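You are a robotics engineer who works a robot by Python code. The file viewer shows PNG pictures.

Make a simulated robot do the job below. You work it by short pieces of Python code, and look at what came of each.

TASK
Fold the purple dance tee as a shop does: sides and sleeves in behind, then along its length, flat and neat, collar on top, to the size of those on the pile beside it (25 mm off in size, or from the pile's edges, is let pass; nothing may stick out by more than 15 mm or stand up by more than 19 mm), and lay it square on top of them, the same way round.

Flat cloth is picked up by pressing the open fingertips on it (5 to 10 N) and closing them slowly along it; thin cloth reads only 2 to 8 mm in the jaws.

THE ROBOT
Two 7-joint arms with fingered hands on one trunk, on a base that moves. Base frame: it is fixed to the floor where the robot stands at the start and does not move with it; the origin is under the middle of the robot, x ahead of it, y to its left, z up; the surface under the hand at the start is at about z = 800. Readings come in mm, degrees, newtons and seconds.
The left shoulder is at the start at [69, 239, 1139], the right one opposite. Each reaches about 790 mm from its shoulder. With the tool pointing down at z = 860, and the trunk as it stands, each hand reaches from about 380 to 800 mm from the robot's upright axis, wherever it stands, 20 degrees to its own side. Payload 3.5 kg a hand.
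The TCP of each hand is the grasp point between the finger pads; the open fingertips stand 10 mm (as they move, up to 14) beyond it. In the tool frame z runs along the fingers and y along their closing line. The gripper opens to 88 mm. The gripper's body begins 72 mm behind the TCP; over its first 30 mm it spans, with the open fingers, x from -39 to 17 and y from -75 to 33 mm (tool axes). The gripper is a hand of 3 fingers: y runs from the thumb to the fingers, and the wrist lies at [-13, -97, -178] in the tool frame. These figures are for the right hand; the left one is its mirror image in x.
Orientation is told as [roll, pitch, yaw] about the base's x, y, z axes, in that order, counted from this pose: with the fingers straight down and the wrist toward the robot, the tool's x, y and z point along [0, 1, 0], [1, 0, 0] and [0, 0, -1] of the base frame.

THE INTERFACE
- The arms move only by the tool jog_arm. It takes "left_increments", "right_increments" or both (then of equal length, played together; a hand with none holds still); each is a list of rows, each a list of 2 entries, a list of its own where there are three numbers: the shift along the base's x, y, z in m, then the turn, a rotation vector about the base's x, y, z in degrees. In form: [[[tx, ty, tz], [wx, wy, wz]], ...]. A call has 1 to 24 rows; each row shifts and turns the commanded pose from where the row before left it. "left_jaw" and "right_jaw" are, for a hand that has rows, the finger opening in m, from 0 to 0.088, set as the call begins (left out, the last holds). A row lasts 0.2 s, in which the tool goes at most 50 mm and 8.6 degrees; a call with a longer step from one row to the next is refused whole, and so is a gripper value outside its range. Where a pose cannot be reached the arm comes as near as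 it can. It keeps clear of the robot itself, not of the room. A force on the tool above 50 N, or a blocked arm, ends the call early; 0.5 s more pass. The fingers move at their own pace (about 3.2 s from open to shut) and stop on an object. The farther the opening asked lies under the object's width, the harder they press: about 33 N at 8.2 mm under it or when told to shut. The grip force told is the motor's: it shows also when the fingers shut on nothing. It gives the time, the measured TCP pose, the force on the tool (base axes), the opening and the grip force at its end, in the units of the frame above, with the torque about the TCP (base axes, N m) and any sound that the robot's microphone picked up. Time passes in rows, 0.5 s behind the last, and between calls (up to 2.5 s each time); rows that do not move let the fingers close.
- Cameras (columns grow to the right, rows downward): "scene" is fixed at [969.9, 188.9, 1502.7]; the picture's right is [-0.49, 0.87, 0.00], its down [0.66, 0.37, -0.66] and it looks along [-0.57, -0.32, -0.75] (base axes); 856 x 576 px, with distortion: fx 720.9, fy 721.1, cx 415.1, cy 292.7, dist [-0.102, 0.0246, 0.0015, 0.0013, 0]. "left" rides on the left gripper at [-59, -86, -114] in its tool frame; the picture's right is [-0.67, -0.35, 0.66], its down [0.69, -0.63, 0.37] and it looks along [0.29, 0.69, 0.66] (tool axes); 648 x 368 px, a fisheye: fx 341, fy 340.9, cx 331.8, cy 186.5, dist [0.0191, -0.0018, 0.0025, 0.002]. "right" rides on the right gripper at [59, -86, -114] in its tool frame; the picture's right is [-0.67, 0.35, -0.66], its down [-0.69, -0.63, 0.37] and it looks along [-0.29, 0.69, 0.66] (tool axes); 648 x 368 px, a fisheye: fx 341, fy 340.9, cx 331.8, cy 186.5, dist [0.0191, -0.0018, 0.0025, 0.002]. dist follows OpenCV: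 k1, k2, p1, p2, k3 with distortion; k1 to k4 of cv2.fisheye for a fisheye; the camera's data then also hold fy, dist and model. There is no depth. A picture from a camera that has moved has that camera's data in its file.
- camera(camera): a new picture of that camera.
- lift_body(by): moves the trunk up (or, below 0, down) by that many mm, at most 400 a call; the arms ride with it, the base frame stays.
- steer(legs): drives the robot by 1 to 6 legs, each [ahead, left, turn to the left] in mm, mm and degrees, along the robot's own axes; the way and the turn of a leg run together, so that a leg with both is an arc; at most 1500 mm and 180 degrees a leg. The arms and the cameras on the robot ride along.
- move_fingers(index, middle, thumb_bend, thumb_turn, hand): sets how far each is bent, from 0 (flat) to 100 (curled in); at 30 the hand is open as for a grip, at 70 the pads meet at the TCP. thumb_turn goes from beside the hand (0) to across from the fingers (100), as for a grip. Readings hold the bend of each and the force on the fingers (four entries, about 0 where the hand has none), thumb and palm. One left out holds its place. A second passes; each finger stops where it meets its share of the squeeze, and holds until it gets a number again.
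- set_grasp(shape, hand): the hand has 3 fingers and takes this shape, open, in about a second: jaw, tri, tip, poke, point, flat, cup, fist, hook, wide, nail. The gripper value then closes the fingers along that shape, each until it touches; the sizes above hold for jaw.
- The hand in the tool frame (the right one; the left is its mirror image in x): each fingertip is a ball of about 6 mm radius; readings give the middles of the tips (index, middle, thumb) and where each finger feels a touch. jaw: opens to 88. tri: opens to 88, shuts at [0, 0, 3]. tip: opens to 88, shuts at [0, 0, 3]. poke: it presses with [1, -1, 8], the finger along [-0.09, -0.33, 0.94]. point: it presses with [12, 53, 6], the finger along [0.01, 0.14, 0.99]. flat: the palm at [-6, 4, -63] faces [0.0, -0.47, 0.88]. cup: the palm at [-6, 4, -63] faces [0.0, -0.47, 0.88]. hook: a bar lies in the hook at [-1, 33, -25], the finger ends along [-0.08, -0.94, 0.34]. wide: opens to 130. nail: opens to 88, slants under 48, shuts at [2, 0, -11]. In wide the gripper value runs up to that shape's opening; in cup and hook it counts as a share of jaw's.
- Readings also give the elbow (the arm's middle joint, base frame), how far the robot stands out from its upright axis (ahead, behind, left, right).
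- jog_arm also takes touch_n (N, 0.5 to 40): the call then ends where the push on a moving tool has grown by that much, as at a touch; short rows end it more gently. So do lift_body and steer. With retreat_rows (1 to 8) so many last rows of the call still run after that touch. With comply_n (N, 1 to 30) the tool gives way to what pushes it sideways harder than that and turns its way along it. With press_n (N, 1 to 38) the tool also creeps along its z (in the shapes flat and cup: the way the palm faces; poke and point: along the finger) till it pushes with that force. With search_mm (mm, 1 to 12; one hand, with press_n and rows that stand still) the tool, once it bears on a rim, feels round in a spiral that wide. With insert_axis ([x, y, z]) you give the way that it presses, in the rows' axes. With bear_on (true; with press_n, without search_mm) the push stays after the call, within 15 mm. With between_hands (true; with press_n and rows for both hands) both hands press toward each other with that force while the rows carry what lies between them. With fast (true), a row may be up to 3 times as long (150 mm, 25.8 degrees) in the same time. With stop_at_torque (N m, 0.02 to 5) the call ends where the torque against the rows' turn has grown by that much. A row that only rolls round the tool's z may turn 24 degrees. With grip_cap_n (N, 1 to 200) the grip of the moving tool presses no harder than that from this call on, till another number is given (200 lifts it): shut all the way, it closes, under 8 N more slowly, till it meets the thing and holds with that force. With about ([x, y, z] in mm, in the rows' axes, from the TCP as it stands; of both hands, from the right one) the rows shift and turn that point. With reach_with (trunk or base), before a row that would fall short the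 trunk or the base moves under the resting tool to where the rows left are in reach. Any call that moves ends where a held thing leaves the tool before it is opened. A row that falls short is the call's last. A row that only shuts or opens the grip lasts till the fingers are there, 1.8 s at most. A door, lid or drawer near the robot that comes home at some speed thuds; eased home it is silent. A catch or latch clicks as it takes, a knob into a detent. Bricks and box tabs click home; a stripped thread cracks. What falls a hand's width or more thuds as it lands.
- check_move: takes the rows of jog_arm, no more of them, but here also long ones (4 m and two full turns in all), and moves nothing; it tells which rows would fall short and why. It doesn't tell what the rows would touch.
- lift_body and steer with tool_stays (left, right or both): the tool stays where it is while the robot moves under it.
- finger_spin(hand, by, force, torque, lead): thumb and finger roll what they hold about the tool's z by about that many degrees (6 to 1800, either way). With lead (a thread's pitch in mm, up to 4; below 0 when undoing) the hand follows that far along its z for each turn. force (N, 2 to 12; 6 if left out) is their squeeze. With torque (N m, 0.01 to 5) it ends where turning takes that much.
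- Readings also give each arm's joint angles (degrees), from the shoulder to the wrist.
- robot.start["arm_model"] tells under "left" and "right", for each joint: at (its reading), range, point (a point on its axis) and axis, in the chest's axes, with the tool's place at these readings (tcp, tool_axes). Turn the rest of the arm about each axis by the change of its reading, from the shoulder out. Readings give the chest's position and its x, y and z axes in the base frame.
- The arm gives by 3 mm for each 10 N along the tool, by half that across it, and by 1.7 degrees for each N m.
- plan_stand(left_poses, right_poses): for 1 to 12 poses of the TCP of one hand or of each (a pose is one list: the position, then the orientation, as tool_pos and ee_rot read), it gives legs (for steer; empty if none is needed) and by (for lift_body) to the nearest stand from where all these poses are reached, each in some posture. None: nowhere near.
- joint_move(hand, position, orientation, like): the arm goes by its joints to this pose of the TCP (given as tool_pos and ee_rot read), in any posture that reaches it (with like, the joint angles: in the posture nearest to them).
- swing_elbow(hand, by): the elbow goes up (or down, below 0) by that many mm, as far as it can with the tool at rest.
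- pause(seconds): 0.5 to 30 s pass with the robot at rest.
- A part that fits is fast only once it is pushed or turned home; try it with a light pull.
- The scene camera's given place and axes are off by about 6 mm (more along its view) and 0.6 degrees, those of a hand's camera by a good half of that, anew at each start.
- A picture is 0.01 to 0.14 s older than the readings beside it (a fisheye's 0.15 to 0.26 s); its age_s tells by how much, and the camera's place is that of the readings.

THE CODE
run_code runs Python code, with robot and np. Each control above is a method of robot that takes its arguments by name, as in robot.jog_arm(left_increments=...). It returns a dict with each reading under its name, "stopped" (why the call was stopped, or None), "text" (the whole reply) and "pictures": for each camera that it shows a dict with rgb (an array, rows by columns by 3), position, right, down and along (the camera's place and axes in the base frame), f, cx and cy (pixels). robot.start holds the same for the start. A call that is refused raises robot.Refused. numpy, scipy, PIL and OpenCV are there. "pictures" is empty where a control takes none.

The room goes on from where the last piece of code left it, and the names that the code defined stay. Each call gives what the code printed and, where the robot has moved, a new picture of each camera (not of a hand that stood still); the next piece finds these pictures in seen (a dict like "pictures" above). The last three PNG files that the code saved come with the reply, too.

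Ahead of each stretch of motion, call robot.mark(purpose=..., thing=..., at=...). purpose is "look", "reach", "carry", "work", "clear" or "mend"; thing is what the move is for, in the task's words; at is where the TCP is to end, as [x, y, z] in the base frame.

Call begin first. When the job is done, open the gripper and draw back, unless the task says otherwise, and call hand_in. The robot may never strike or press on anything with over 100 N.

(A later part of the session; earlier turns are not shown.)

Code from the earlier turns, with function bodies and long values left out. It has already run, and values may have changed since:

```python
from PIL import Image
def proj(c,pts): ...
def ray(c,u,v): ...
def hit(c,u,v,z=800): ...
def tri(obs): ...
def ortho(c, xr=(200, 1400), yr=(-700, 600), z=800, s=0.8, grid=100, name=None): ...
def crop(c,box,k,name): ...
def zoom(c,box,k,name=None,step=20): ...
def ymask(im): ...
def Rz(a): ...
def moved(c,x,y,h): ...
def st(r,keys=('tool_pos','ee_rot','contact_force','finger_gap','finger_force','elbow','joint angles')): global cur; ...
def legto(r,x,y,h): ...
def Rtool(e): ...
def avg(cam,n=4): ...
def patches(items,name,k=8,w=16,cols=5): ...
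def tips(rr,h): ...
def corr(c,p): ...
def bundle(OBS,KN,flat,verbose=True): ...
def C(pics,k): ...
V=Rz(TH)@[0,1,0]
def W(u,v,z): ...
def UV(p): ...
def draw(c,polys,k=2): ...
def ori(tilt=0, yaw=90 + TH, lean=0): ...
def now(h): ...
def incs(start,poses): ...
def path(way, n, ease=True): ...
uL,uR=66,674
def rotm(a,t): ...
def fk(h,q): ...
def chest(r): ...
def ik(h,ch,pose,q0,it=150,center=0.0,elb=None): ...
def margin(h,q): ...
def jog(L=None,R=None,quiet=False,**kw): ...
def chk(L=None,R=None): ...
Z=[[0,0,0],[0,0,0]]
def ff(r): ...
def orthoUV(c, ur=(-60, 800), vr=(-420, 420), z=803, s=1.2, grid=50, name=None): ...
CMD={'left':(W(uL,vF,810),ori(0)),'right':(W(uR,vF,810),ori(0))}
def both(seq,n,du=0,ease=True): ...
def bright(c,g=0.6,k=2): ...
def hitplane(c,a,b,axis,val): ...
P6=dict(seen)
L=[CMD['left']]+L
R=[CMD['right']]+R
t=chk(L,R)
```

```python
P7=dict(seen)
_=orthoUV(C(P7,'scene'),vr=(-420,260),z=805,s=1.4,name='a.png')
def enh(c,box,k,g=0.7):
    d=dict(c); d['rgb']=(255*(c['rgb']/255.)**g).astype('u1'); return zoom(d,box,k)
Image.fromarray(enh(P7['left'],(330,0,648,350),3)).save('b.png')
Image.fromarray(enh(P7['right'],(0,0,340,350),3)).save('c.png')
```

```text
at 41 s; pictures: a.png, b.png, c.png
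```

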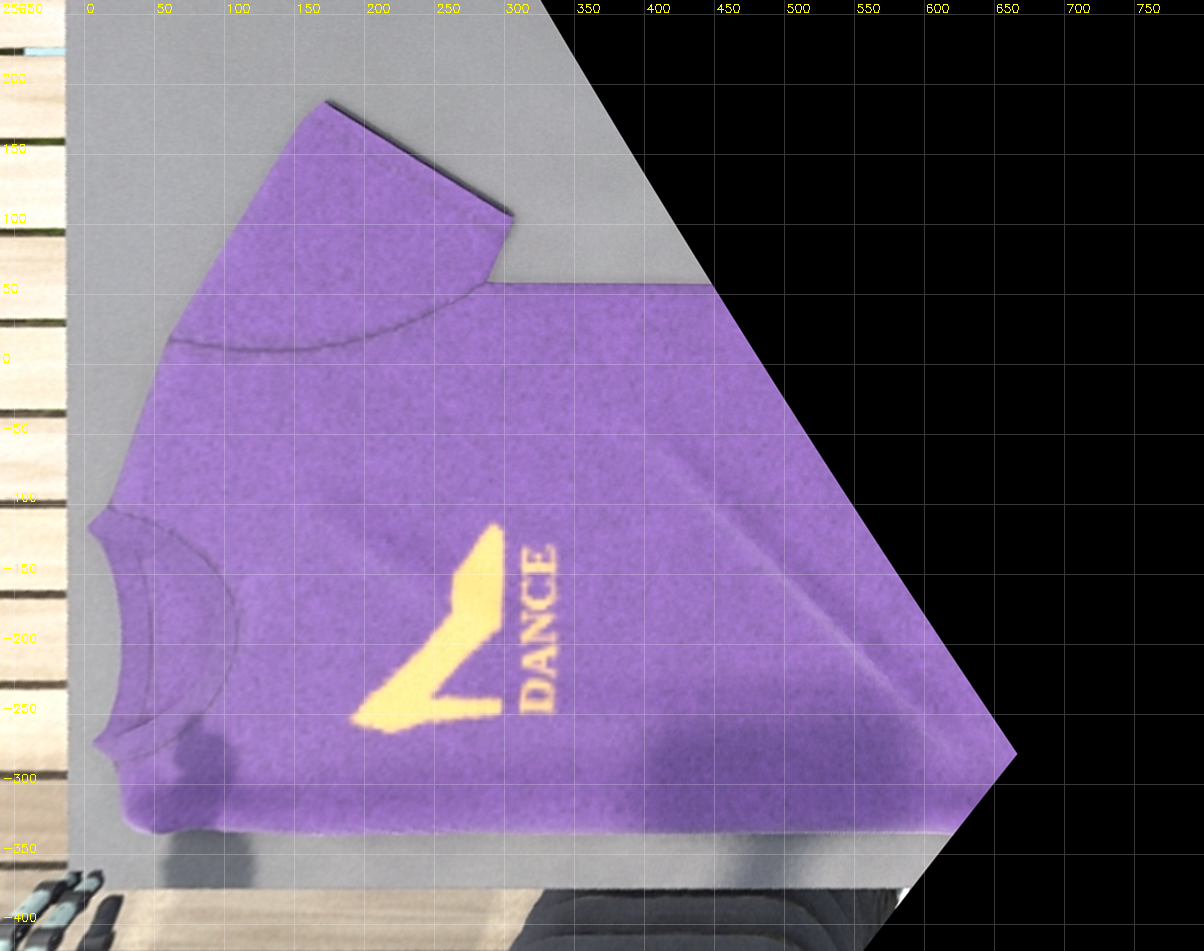

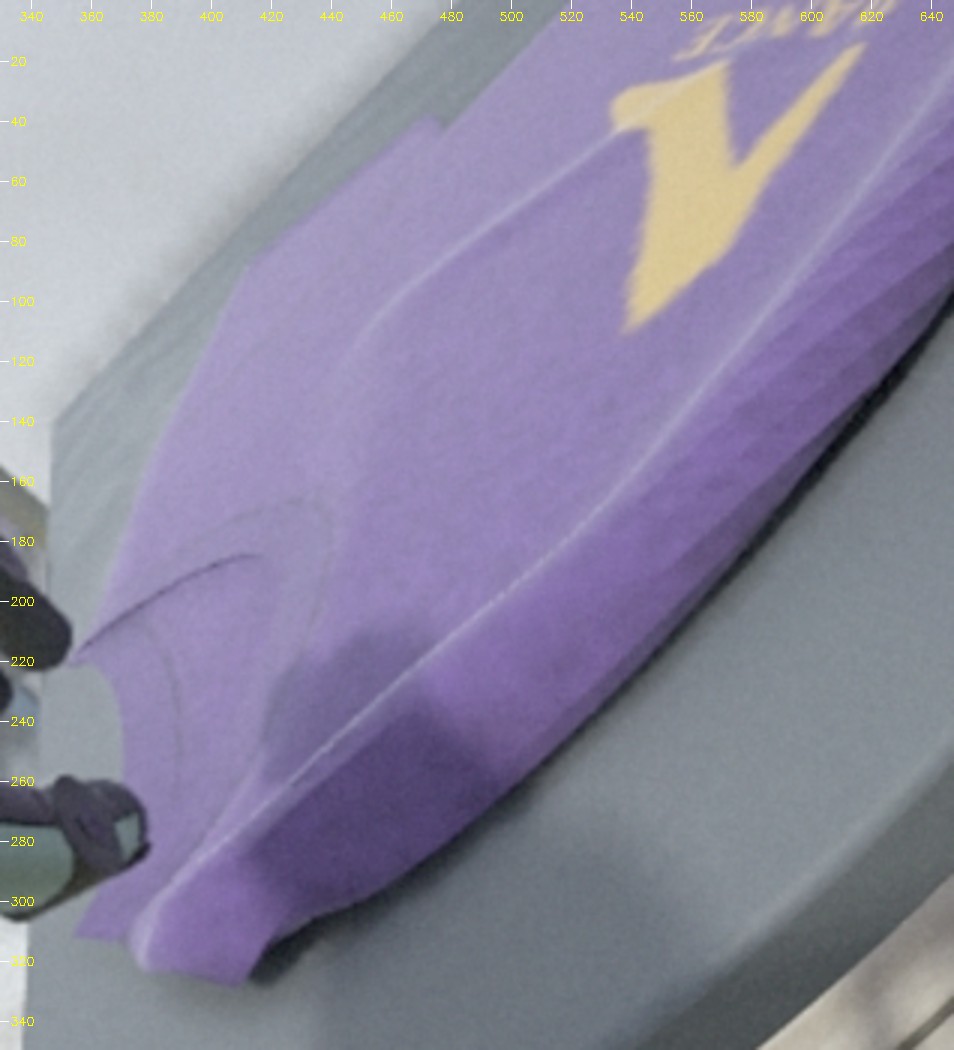

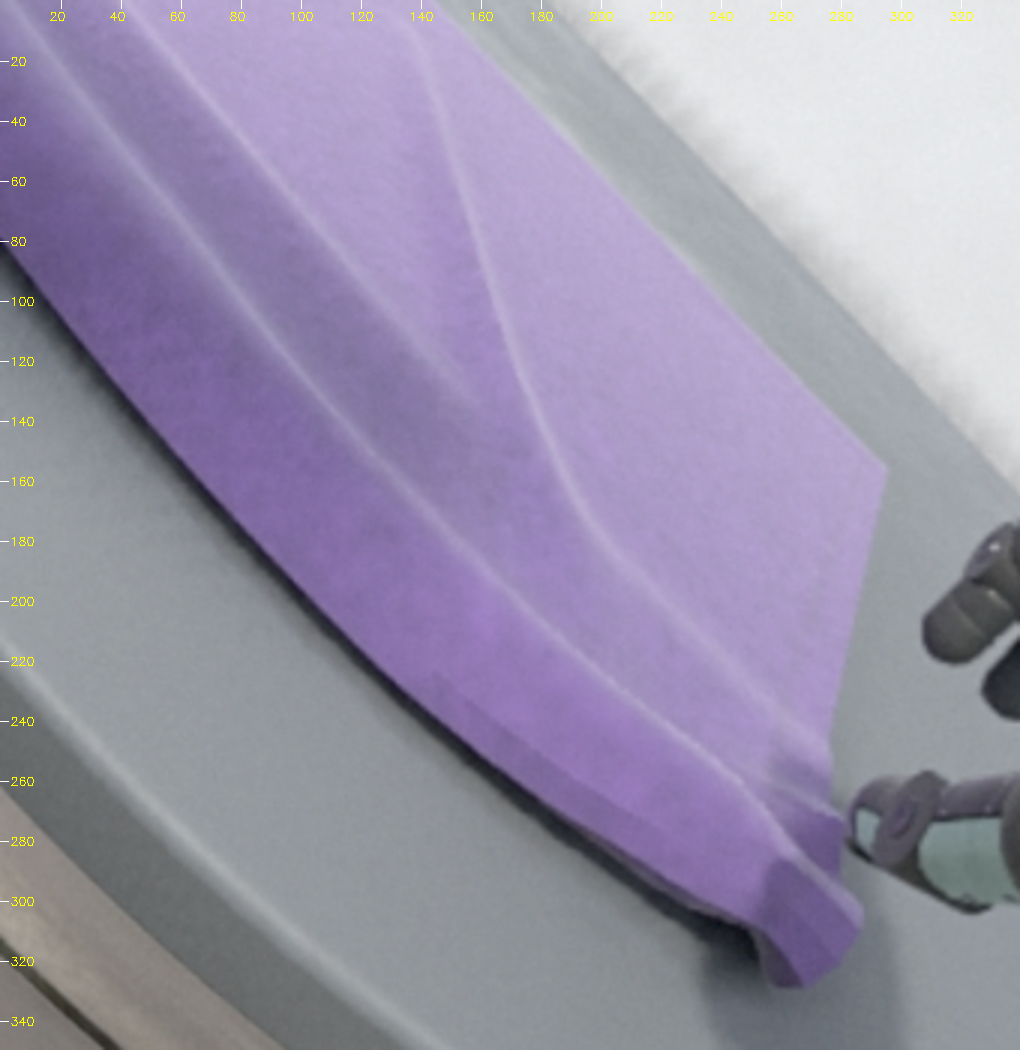

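```python
for k,pts in (('left',dict(top=[(470,220),(540,158),(600,82)],bot=[(500,258),(560,197),(620,125)])),('right',dict(top=[(200,222),(130,152),(60,70)],bot=[(160,240),(100,195),(40,128)]))):
    c=C(P7,k); print(k,UV(c['position']))
    for n,L_ in pts.items():
        for p in L_: print('  ',n,hitplane(c,*p,'v',-325),hitplane(c,*p,'v',-305))
print(UV(C(P7,'scene')['position']))
c=C(P7,'right'); print('far hem corner',UV(hit(c,295,156,803)),UV(hit(c,152,0,803)),UV(hit(c,277,240,803)))
c=C(P7,'scene'); print([UV(hit(c,*p,803)).tolist() for p in ((484,450),(406,575),(636,424),(472,232),(542,298))])
```

```text
left [ 121.1 -462.3  915.2]
   top [ 110.4 -325.   830.2] [ 108.9 -305.   817.8]
   top [ 154.1 -325.   827.6] [ 158.9 -305.   814.8]
   top [ 202.6 -325.   831. ] [ 214.5 -305.   818.8]
   bot [ 108.3 -325.   801. ] [ 106.4 -305.   784.4]
   bot [ 150.9 -325.   802.9] [ 155.2 -305.   786.6]
   bot [ 200.2 -325.   805.3] [ 211.7 -305.   789.3]
right [ 622.2 -464.9  914.3]
   top [ 636.5 -325.   829.3] [ 638.5 -305.   817.1]
   top [ 589.9 -325.   830. ] [ 585.3 -305.   817.9]
   top [ 534.3 -325.   831.6] [ 521.7 -305.   819.7]
   bot [ 628.3 -325.   805.3] [ 629.2 -305.   789.7]
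   bot [ 590.3 -325.   799.3] [ 585.7 -305.   782.8]
   bot [ 541.2 -325.   799.5] [ 529.6 -305.   783. ]
[ 645.6  198.4 1499.3]
far hem corner [704.5  49.1 803. ] [339.3  99.6 803. ] [ 700.7 -223.7  803. ]
[[287.0, 58.6, 803.0], [445.8, 59.3, 803.0], [170.7, 188.1, 803.0], [0.1, -114.6, 803.0], [58.4, 19.1, 803.0]]
at 41 s; pictures: none, as the robot has not moved
```

```python
CMD={h:now(h) for h in ('left','right')}
vL2,vR2=-55,-60; uR=675
def both2(seq,n,du=0,ease=True):
    L=path([CMD['left']]+[(W(uL-du,v,z),ori(t)) for v,z,t in seq],n,ease); R=path([CMD['right']]+[(W(uR+du,v+(vR2-vL2),z),ori(t)) for v,z,t in seq],n,ease); return L,R
seq=[(-55,824,0),(-82,811,0),(-105,880,-2),(-170,955,-6),(-240,1012,-10),(-292,1042,-12),(-250,995,-15),(-170,915,-22),(-110,855,-28),(-77,826,-30),(-58,860,-30)]
chk([(W(uL,v,z),ori(t)) for v,z,t in seq],[(W(uR,v-5,z),ori(t)) for v,z,t in seq])
L,R=both2([(-220,882,20),(-90,862,4),(-55,826,0)],12)
robot.mark(purpose='reach',thing='purple dance tee, far fold line at shoulder and hem',at=W(uL,vL2,812).tolist())
if 'every row' in chk(L,R): r=jog(L,R,left_jaw=0.060,right_jaw=0.060); ff(r)
```

```text
every row is in reach
left fingertips at the last pose, as now bent (base frame): [[385.0, -30.0, 849.0], [371.0, -29.0, 849.0], [379.0, -60.0, 866.0]]
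right fingertips at the last pose, as now bent (base frame): [[983.0, -62.0, 849.0], [997.0, -62.0, 849.0], [987.0, -91.0, 868.0]]
every row is in reach
left fingertips at the last pose, as now bent (base frame): [[385.0, -23.0, 823.0], [371.0, -22.0, 823.0], [379.0, -58.0, 823.0]]
right fingertips at the last pose, as now bent (base frame): [[984.0, -55.0, 822.0], [998.0, -55.0, 823.0], [987.0, -90.0, 824.0]]
t 44.4 stopped None base [650.4, -700.0, 88.0] chest [654.3, -680.7, 1141.1]
  left {'tool_pos': [379.6, -40.1, 825.6], 'ee_rot': [-0.1, 0.2, 87.4], 'contact_force': [1.0, -0.1, 1.1], 'finger_gap': 61.6, 'finger_force': 0.1, 'elbow': [311.0, -414.0, 944.0], 'joint angles': [44.6, 29.6, -6.6, 74.4, 49.9, -84.1, 35.4]}
  right {'tool_pos': [987.9, -71.4, 825.8], 'ee_rot': [-0.1, 0.0, 87.8], 'contact_force': [0.3, -1.9, -0.3], 'finger_gap': 59.0, 'finger_force': 0.1, 'elbow': [1095.0, -439.0, 1029.0], 'joint angles': [54.0, 53.1, -44.4, 77.0, 65.5, -64.8, 52.0]}
    left uvz [65.5, -54.7, 825.6] cmd [66.0, -55.0, 826.0]
    right uvz [674.6, -59.4, 825.8] cmd [675.0, -60.0, 826.0]
    left finger forces [0.0, 0.1, 0.0, 0.0, 0.1, 0.0] tips [[-4.9, 36.3, 3.8], [9.1, 36.1, 2.4], [-0.4, -36.7, 2.8]] uvz [65.5, -54.7, 825.6]
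    right finger forces [0.0, 0.1, 0.0, 0.0, 0.0, 0.0] tips [[4.9, 35.7, 3.0], [-9.5, 37.0, 2.8], [0.2, -37.9, 3.2]] uvz [674.6, -59.4, 825.8]
at 44 s; pictures: scene, right, left
```

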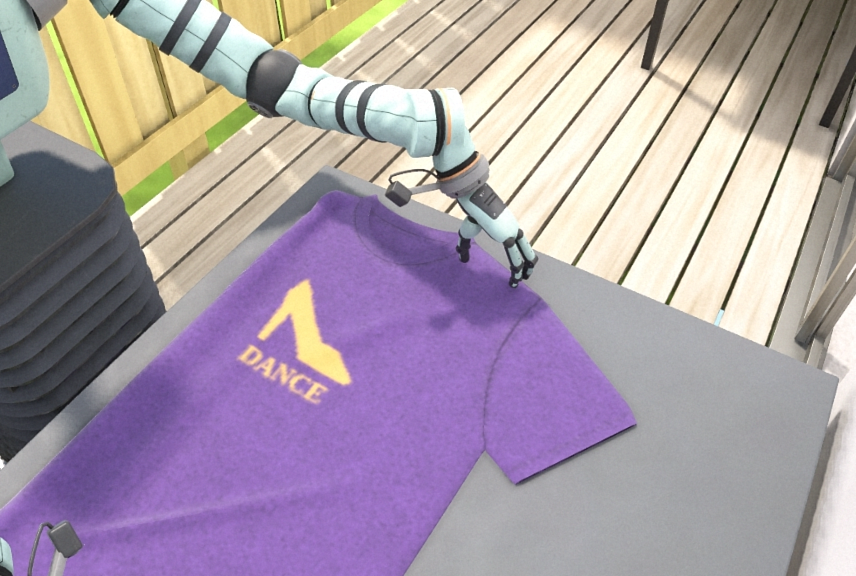

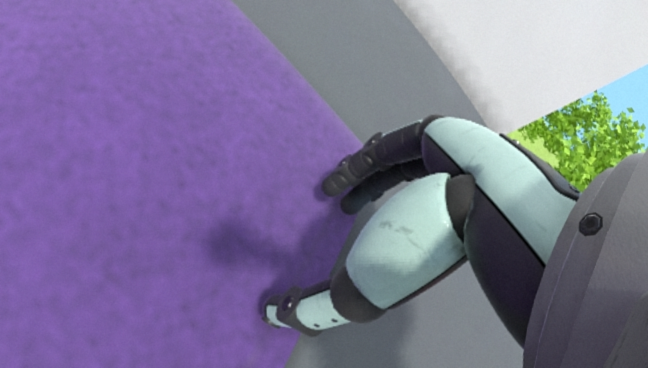

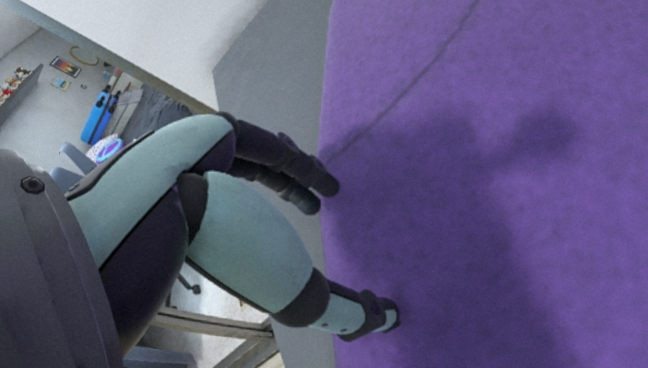

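```python
dn=[[0,0,-0.006],[0,0,0]]
r=robot.jog_arm(left_increments=[dn,dn]+[Z]*5,right_increments=[dn,dn]+[Z]*5,press_n=7); st(r); ff(r)
if min(r['left_contact_force'][2],r['right_contact_force'][2])<4.5:
    r=robot.jog_arm(left_increments=[Z]*3,right_increments=[Z]*3,press_n=7); st(r); ff(r)
if min(r['left_contact_force'][2],r['right_contact_force'][2])>4.5:
    s=[(-V*0.0023).tolist(),[0,0,0]]
    r=robot.jog_arm(left_increments=[s]*11+[Z]*3,right_increments=[s]*11+[Z]*3,press_n=7,left_jaw=0,right_jaw=0); st(r); ff(r)
```

```text
t 46.1 stopped None base [650.5, -700.0, 88.0] chest [654.2, -682.0, 1141.2]
  left {'tool_pos': [379.6, -40.1, 811.2], 'ee_rot': [-0.1, 0.0, 87.4], 'contact_force': [1.0, -2.1, 4.7], 'finger_gap': 61.2, 'finger_force': 0.0, 'elbow': [313.0, -416.0, 941.0], 'joint angles': [44.0, 29.1, -7.3, 72.5, 48.4, -80.8, 33.9]}
  right {'tool_pos': [988.4, -71.4, 810.9], 'ee_rot': [-0.2, -0.4, 87.7], 'contact_force': [1.3, -2.4, 7.0], 'finger_gap': 60.1, 'finger_force': 0.1, 'elbow': [1091.0, -440.0, 1021.0], 'joint angles': [53.0, 51.8, -44.7, 75.3, 63.2, -62.3, 51.2]}
    left finger forces [0.0, 0.1, 0.0, 0.0, 0.0, 0.0] tips [[-4.9, 36.3, 3.8], [9.1, 36.1, 2.4], [-0.4, -36.7, 2.8]] uvz [65.5, -54.7, 811.2]
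    right finger forces [0.0, 0.1, 0.0, 0.1, 0.0, 0.0] tips [[5.4, 35.8, 4.1], [-9.5, 37.0, 2.8], [-0.3, -36.8, 2.1]] uvz [675.1, -59.4, 810.9]
t 49.4 stopped None base [650.4, -700.0, 88.0] chest [654.1, -682.4, 1141.1]
  left {'tool_pos': [378.8, -65.9, 811.3], 'ee_rot': [-0.1, 0.0, 87.3], 'contact_force': [1.4, 1.0, 7.1], 'finger_gap': 0.7, 'finger_force': 33.0, 'elbow': [303.0, -436.0, 927.0], 'joint angles': [39.2, 29.7, -6.4, 80.8, 49.5, -84.7, 37.1]}
  right {'tool_pos': [986.4, -96.3, 812.2], 'ee_rot': [0.0, -0.2, 87.7], 'contact_force': [-1.6, -0.4, 7.8], 'finger_gap': 0.0, 'finger_force': 33.0, 'elbow': [1107.0, -457.0, 1021.0], 'joint angles': [49.5, 55.1, -44.0, 83.1, 62.5, -64.4, 55.9]}
    left finger forces [0.0, 0.1, 0.1, 0.0, 0.1, 0.0] tips [[-4.9, 3.3, 2.7], [8.1, 2.9, 3.1], [0.6, -10.7, 2.7]] uvz [65.9, -80.5, 811.3]
    right finger forces [0.0, 0.1, 0.0, 0.0, 0.0, 0.1] tips [[6.4, 3.9, 3.6], [-9.3, 4.1, 3.8], [0.3, -9.7, 4.0]] uvz [674.2, -84.4, 812.2]
at 49 s; pictures: scene, right, left
```

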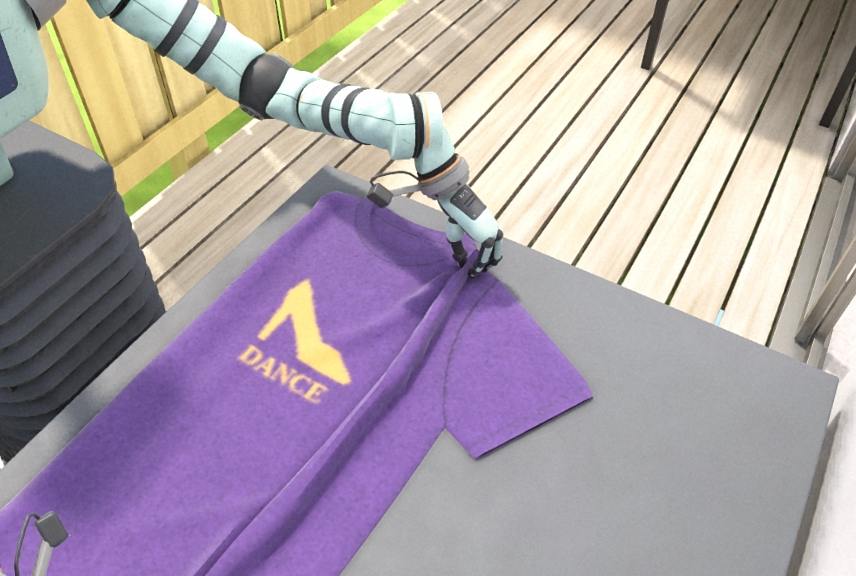

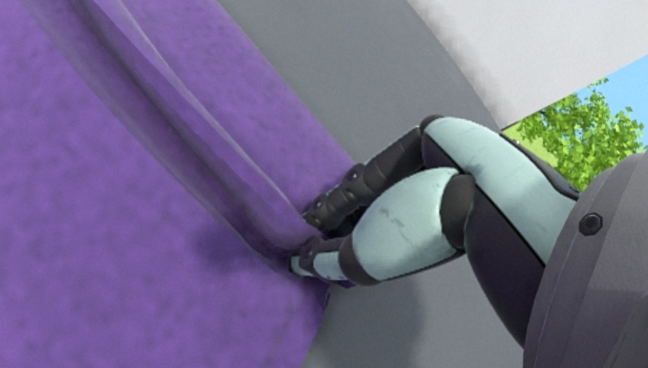

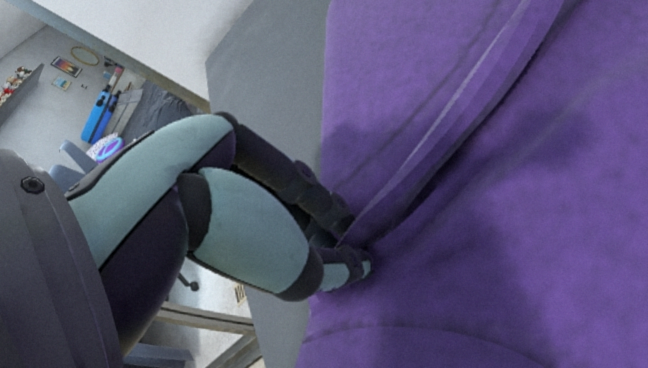

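```python
CMD={'left':(W(uL,-80.5,810),ori(0)),'right':(W(uR,-85,810),ori(0))}
robot.mark(purpose='work',thing='purple dance tee: fold far side and sleeve in behind',at=W(uL,-288,1042).tolist())
L,R=both2([(-87,835,0),(-112,885,-2),(-170,955,-6),(-238,1013,-9),(-286,1042,-11)],18,du=1)
if 'every row' in chk(L,R): r=jog(L,R)
```

```text
every row is in reach
left fingertips at the last pose, as now bent (base frame): [[374.0, -269.0, 1037.0], [360.0, -268.0, 1037.0], [368.0, -282.0, 1040.0]]
right fingertips at the last pose, as now bent (base frame): [[973.0, -301.0, 1036.0], [989.0, -301.0, 1036.0], [979.0, -314.0, 1039.0]]
t 53.7 stopped None base [650.4, -700.0, 88.0] chest [654.2, -681.2, 1141.7]
  left {'tool_pos': [368.5, -270.3, 1039.5], 'ee_rot': [-0.2, 11.3, 87.7], 'contact_force': [0.6, 0.0, -1.7], 'finger_gap': 0.0, 'finger_force': 32.5, 'elbow': [159.0, -475.0, 1077.0], 'joint angles': [41.3, 70.3, -1.9, 127.9, 125.1, -135.8, 99.4]}
  right {'tool_pos': [978.8, -303.0, 1039.9], 'ee_rot': [-0.3, 11.0, 87.4], 'contact_force': [-0.9, -0.7, -0.7], 'finger_gap': 0.0, 'finger_force': 32.9, 'elbow': [1183.0, -576.0, 1211.0], 'joint angles': [56.9, 99.4, -32.3, 130.4, 114.7, -91.8, 80.1]}
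    left uvz [64.5, -285.2, 1039.5] cmd [65.0, -286.0, 1042.0]
    right uvz [675.6, -291.2, 1039.9] cmd [676.0, -291.0, 1042.0]
at 54 s; pictures: scene, right, left
```

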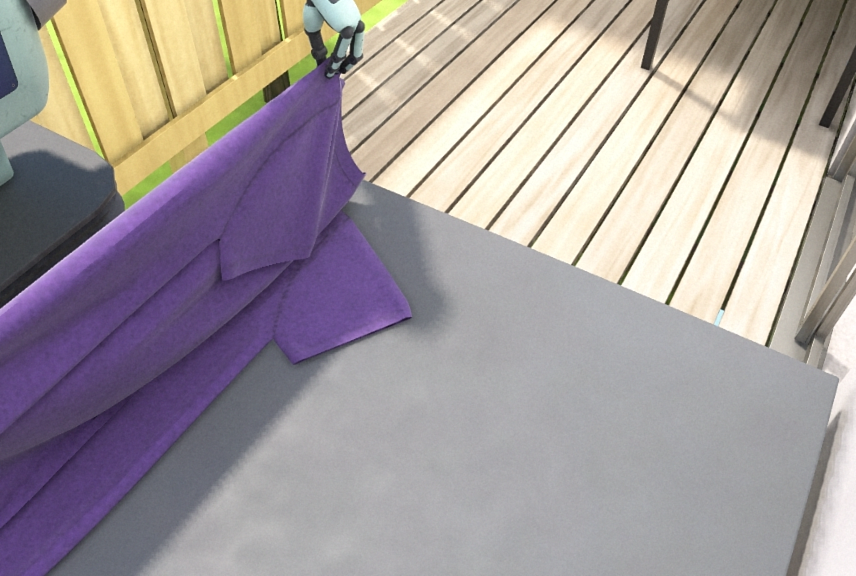

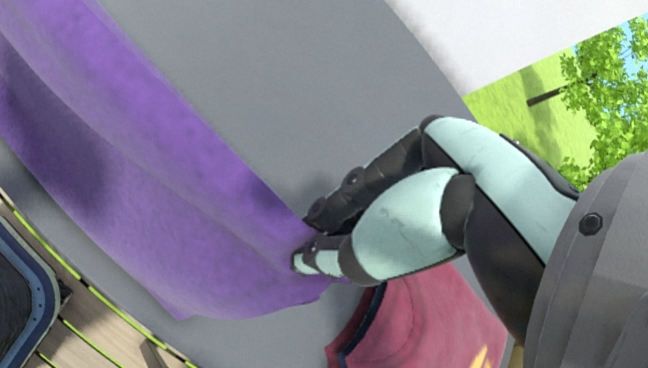

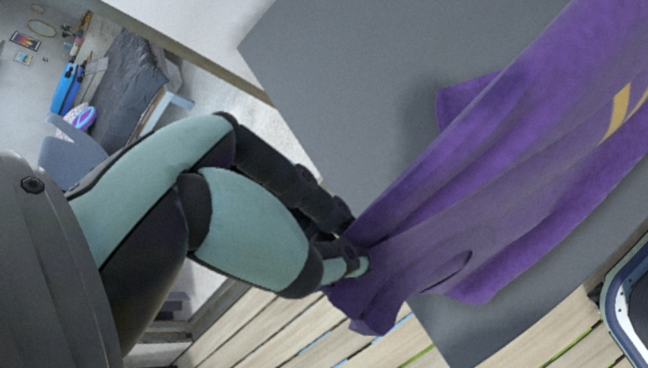

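```python
P8=dict(seen)
Image.fromarray(enh(P8['scene'],(0,40,440,576),2)).save('a.png')
Image.fromarray(np.vstack([bright(P8[k]) for k in ('left','right')])).save('b.png')
c=C(P8,'scene')
print('tip2',hitplane(c,310,258,'u',173),hitplane(c,310,258,'v',-260),'low2',hitplane(c,224,281,'u',306),'pit2',hitplane(c,220,238,'u',286))
print('flap1',[UV(hit(c,*p,803)).tolist() for p in ((411,317),(297,362),(274,342),(46,575),(345,212))])
```

```text
tip2 [ 173.  -259.6  826.1] [ 172.6 -260.   825.6] low2 [ 306.  -268.7  903. ] pit2 [ 286.  -280.3  947.8]
flap1 [[171.9, -106.3, 803.0], [300.9, -185.1, 803.0], [292.1, -227.3, 803.0], [639.2, -239.7, 803.0], [58.6, -287.9, 803.0]]
at 54 s; pictures: a.png, b.png
```

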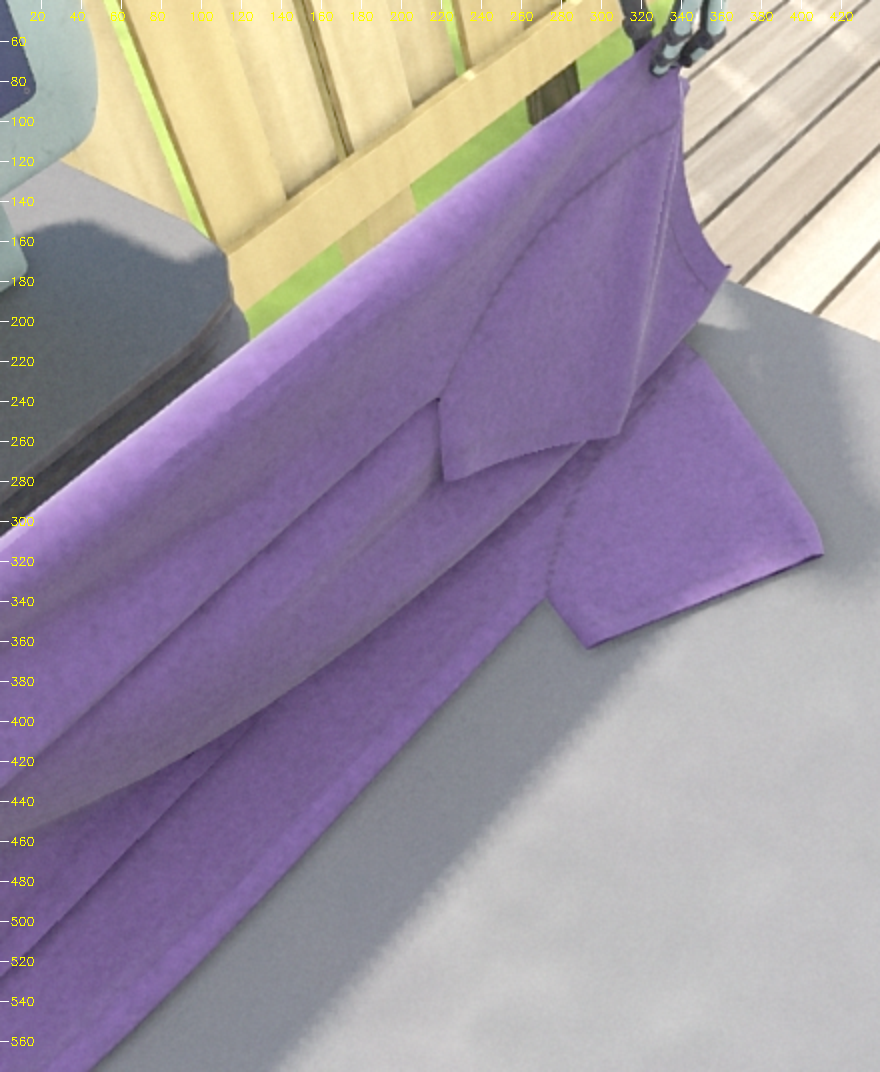

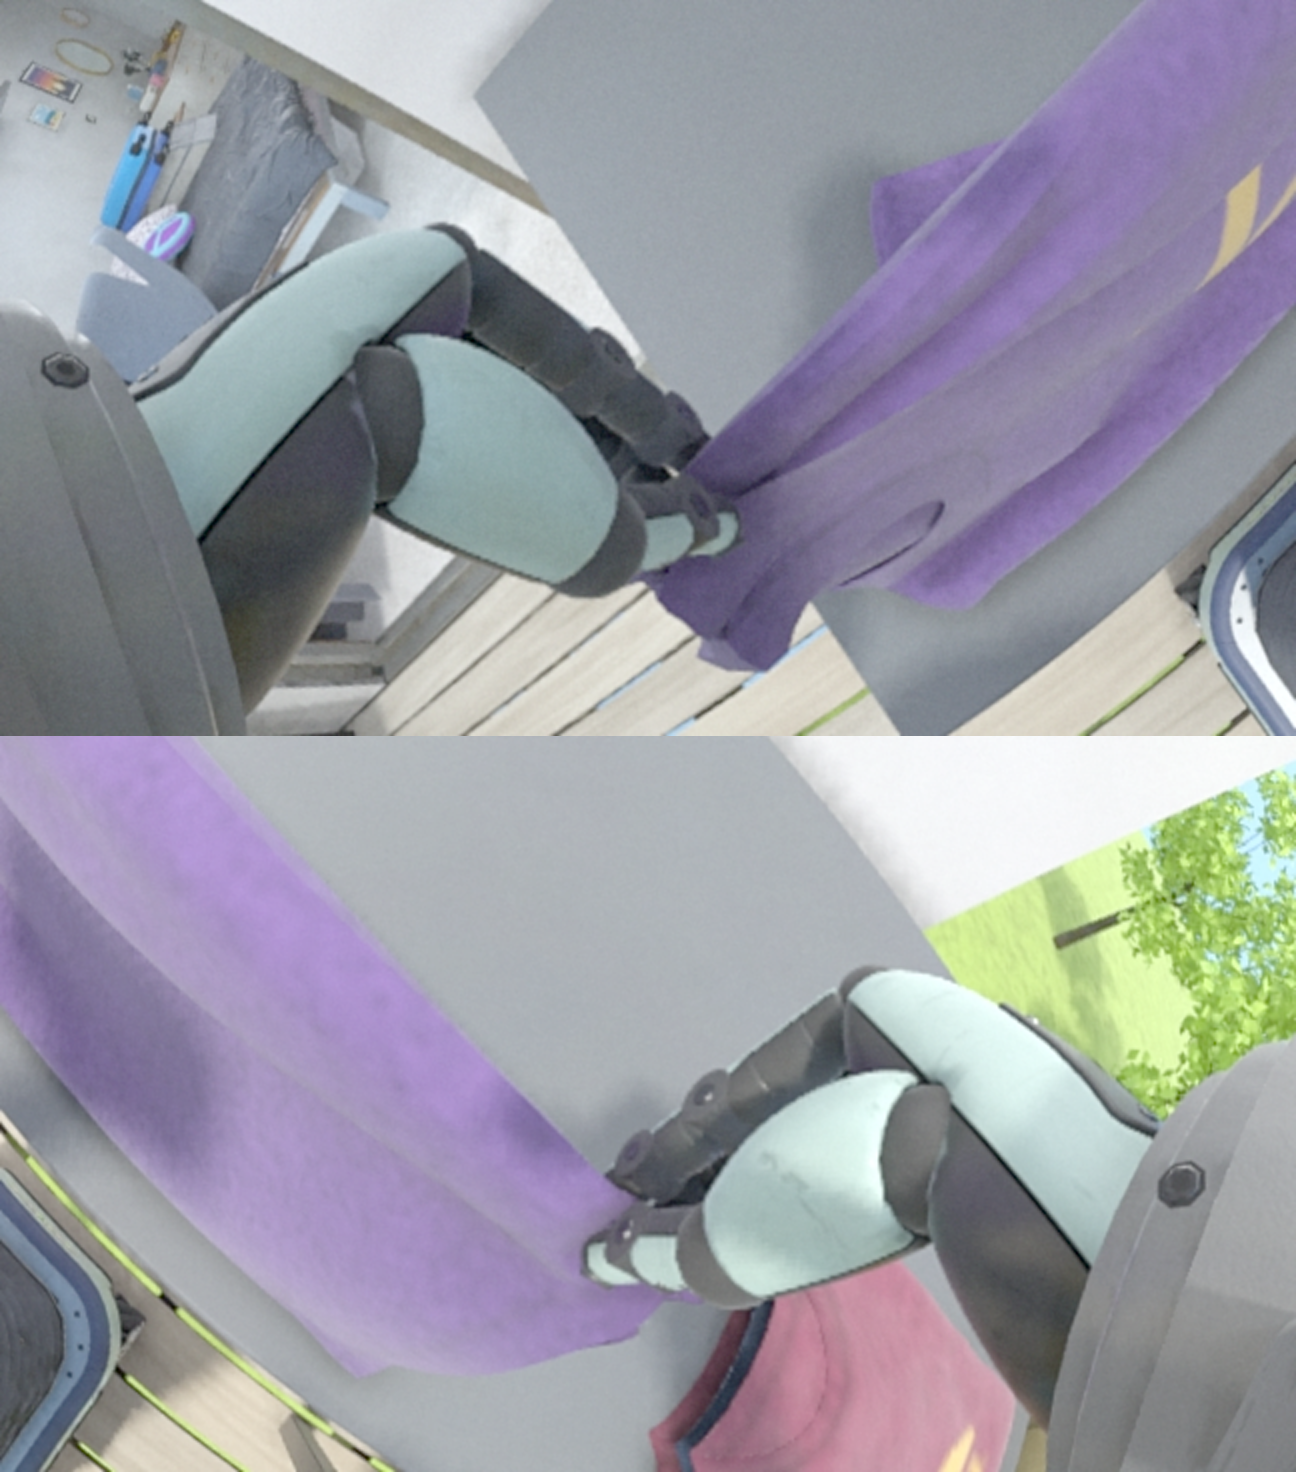

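```python
L,R=both2([(-316,1056,-12)],4,du=1)
if 'every row' in chk(L,R): r=jog(L,R)
```

```text
every row is in reach
left fingertips at the last pose, as now bent (base frame): [[372.0, -299.0, 1050.0], [358.0, -298.0, 1050.0], [367.0, -311.0, 1053.0]]
right fingertips at the last pose, as now bent (base frame): [[971.0, -332.0, 1050.0], [986.0, -330.0, 1050.0], [978.0, -343.0, 1053.0]]
t 56.1 stopped None base [650.4, -700.0, 88.0] chest [654.0, -681.8, 1141.9]
  left {'tool_pos': [367.1, -300.8, 1053.2], 'ee_rot': [0.1, 11.9, 87.7], 'contact_force': [0.3, 0.4, 0.5], 'finger_gap': 0.0, 'finger_force': 33.2, 'elbow': [145.9, -493.0, 1100.0], 'joint angles': [39.1, 75.9, 1.9, 132.4, 131.1, -134.3, 102.2]}
  right {'tool_pos': [976.9, -333.1, 1054.4], 'ee_rot': [-0.2, 11.7, 87.4], 'contact_force': [-1.8, -1.0, -1.2], 'finger_gap': 0.0, 'finger_force': 33.0, 'elbow': [1179.0, -606.0, 1238.0], 'joint angles': [56.3, 107.0, -30.2, 134.7, 119.6, -88.2, 78.8]}
    left uvz [64.4, -315.7, 1053.2] cmd [65.0, -316.0, 1056.0]
    right uvz [675.1, -321.4, 1054.4] cmd [676.0, -321.0, 1056.0]
at 56 s; pictures: scene, right, left
```

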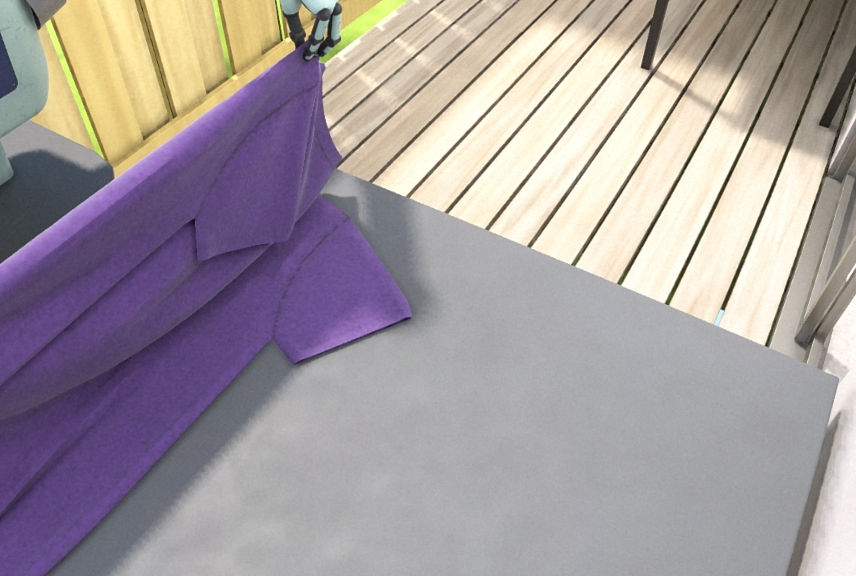

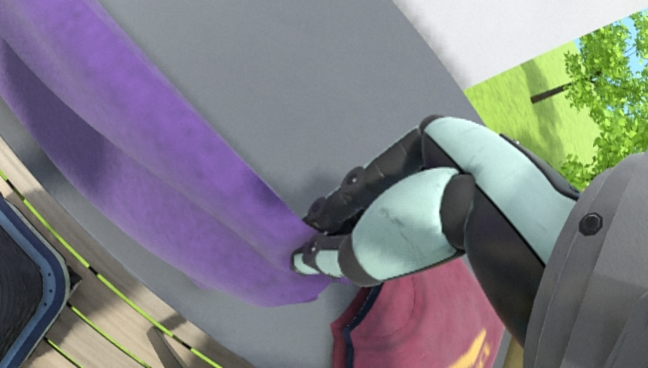

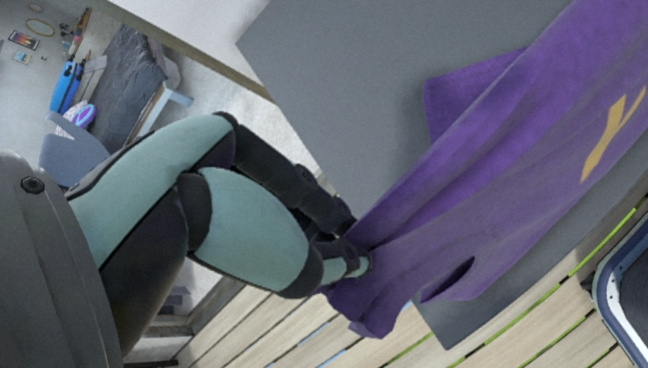

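```python
P9=dict(seen)
Image.fromarray(enh(P9['scene'],(160,30,420,380),3)).save('a.png')
c=C(P9,'scene')
print('tip2',hitplane(c,289.5,240,'u',173),'low2',hitplane(c,199,261,'u',306),'pit2',hitplane(c,194,218,'u',286))
print('flap1',[UV(hit(c,*p,803)).tolist() for p in ((411,317),(297,362),(274,342),(46,575))])
```

```text
tip2 [ 173.  -290.7  842.9] low2 [ 306.  -302.8  916.9] pit2 [ 286.  -315.5  960.8]
flap1 [[171.9, -106.3, 803.0], [300.9, -185.1, 803.0], [292.1, -227.3, 803.0], [639.2, -239.7, 803.0]]
at 56 s; pictures: a.png
```

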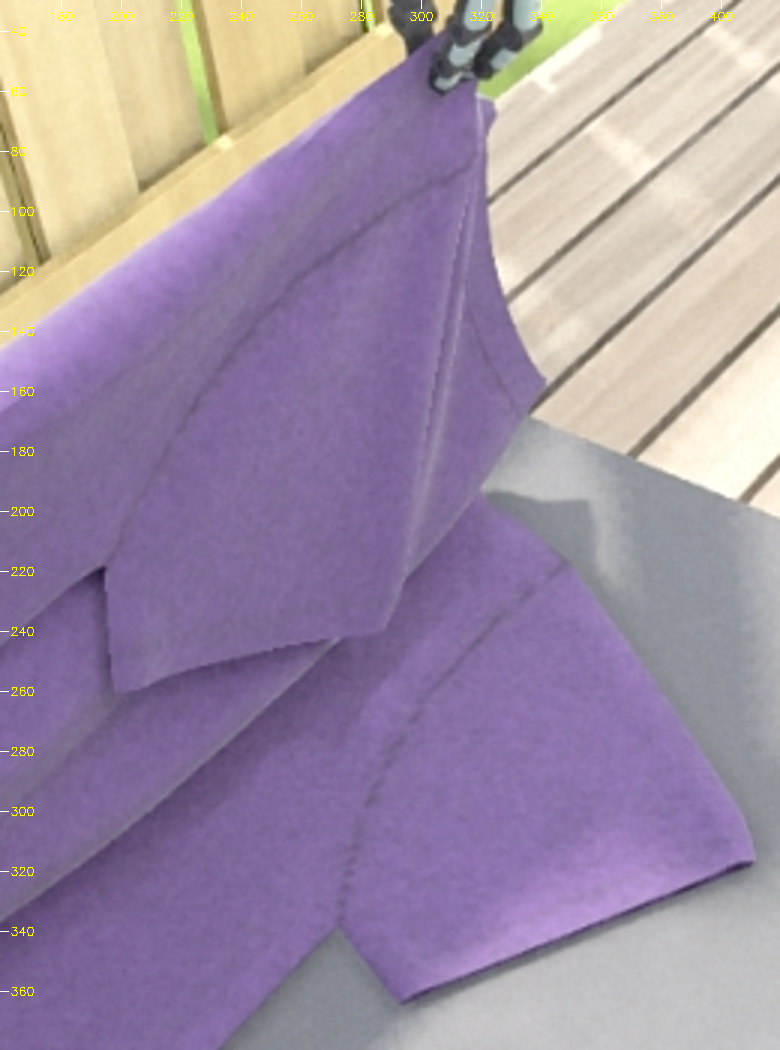

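```python
robot.mark(purpose='work',thing='purple dance tee: fold far side and sleeve in behind',at=W(uL,-77,826).tolist())
L,R=both2([(-303,1026,-13),(-275,1010,-14),(-248,994,-16),(-205,953,-19)],12,du=1)
if 'every row' in chk(L,R): r=jog(L,R)
```

```text
every row is in reach
left fingertips at the last pose, as now bent (base frame): [[377.0, -188.0, 946.0], [363.0, -188.0, 946.0], [372.0, -200.0, 952.0]]
right fingertips at the last pose, as now bent (base frame): [[976.0, -221.0, 947.0], [991.0, -220.0, 947.0], [983.0, -232.0, 951.0]]
t 59.6 stopped None base [650.4, -700.0, 88.0] chest [654.2, -680.8, 1141.3]
  left {'tool_pos': [372.5, -190.0, 950.1], 'ee_rot': [0.0, 19.0, 87.7], 'contact_force': [-1.2, 0.1, 0.6], 'finger_gap': 0.0, 'finger_force': 32.4, 'elbow': [217.0, -432.0, 1012.0], 'joint angles': [44.6, 52.6, -11.7, 106.3, 106.6, -135.7, 84.3]}
  right {'tool_pos': [982.0, -222.1, 951.6], 'ee_rot': [-0.2, 19.0, 87.7], 'contact_force': [-1.4, -0.4, -1.5], 'finger_gap': 0.0, 'finger_force': 33.2, 'elbow': [1160.0, -491.0, 1128.0], 'joint angles': [59.0, 77.1, -42.9, 108.7, 105.9, -98.6, 74.2]}
    left uvz [65.0, -204.8, 950.1] cmd [65.0, -205.0, 953.0]
    right uvz [675.3, -210.2, 951.6] cmd [676.0, -210.0, 953.0]
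at 60 s; pictures: scene, right, left
```

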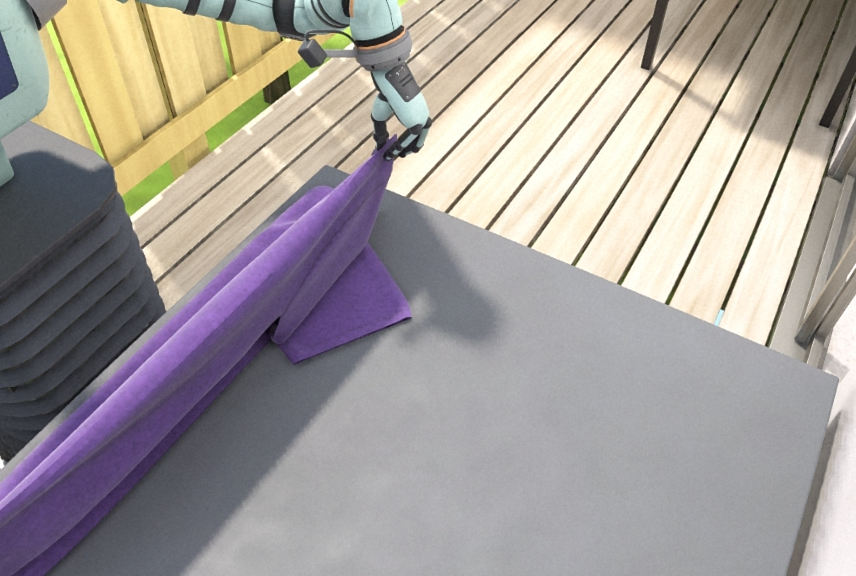

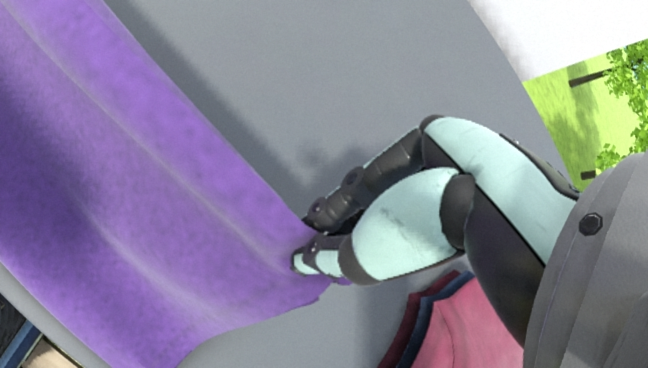

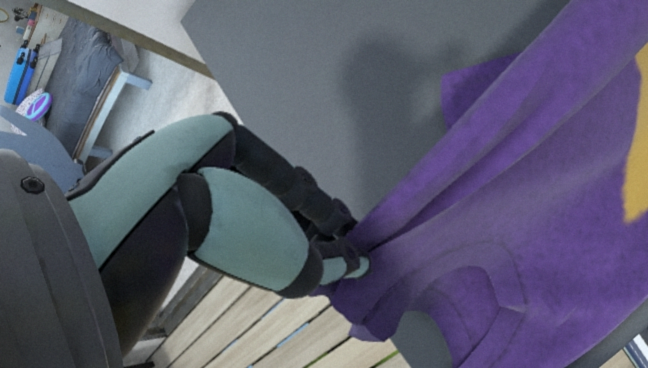

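```python
P10=dict(seen)
Image.fromarray(enh(P10['scene'],(0,120,440,576),2)).save('a.png')
_=orthoUV(C(P10,'scene'),vr=(-420,60),z=805,s=1.4,name='b.png')
```

```text
at 60 s; pictures: a.png, b.png
```

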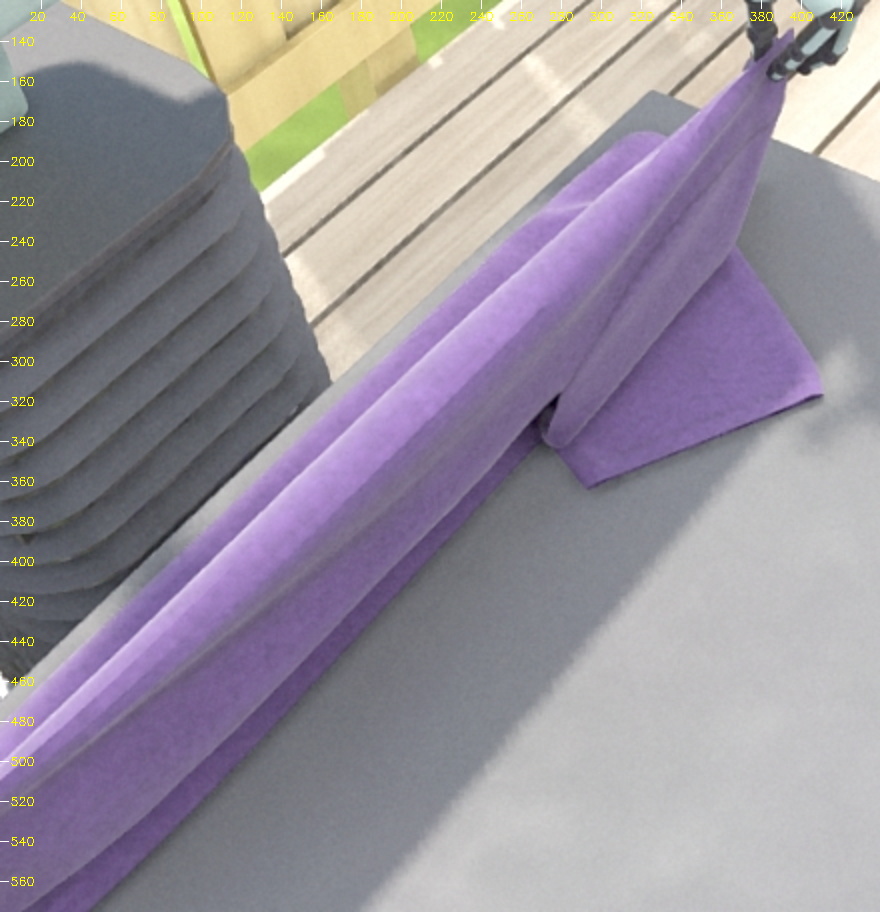

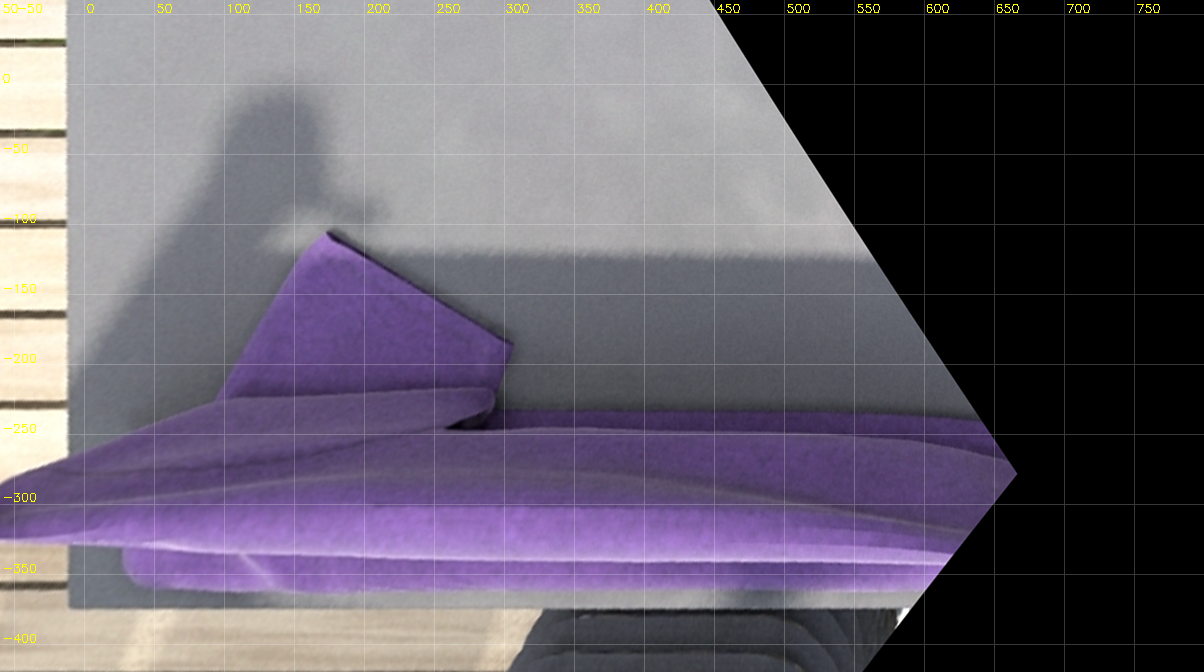

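```python
L,R=both2([(-172,906,-22),(-135,878,-25),(-100,846,-28),(-78,827,-30)],13,du=1)
if 'every row' in chk(L,R): r=jog(L,R)
```

```text
every row is in reach
left fingertips at the last pose, as now bent (base frame): [[383.0, -63.0, 822.0], [369.0, -62.0, 820.0], [377.0, -74.0, 828.0]]
right fingertips at the last pose, as now bent (base frame): [[982.0, -95.0, 822.0], [997.0, -94.0, 820.0], [988.0, -105.0, 827.0]]
t 62.9 stopped None base [650.4, -700.0, 88.0] chest [654.2, -680.2, 1140.9]
  left {'tool_pos': [377.3, -62.4, 824.7], 'ee_rot': [0.0, 29.8, 87.9], 'contact_force': [3.0, -1.3, 1.9], 'finger_gap': 0.0, 'finger_force': 32.6, 'elbow': [343.0, -346.0, 1026.0], 'joint angles': [65.0, 30.5, -17.2, 42.0, 71.9, -106.6, 39.6]}
  right {'tool_pos': [987.8, -95.5, 826.0], 'ee_rot': [0.1, 29.9, 87.8], 'contact_force': [-0.1, -1.1, -0.2], 'finger_gap': 0.0, 'finger_force': 32.9, 'elbow': [1032.0, -378.0, 1060.0], 'joint angles': [69.4, 42.5, -49.2, 46.9, 96.2, -94.7, 42.6]}
    left uvz [64.2, -77.1, 824.7] cmd [65.0, -78.0, 827.0]
    right uvz [675.6, -83.5, 826.0] cmd [676.0, -83.0, 827.0]
at 63 s; pictures: scene, right, left
```

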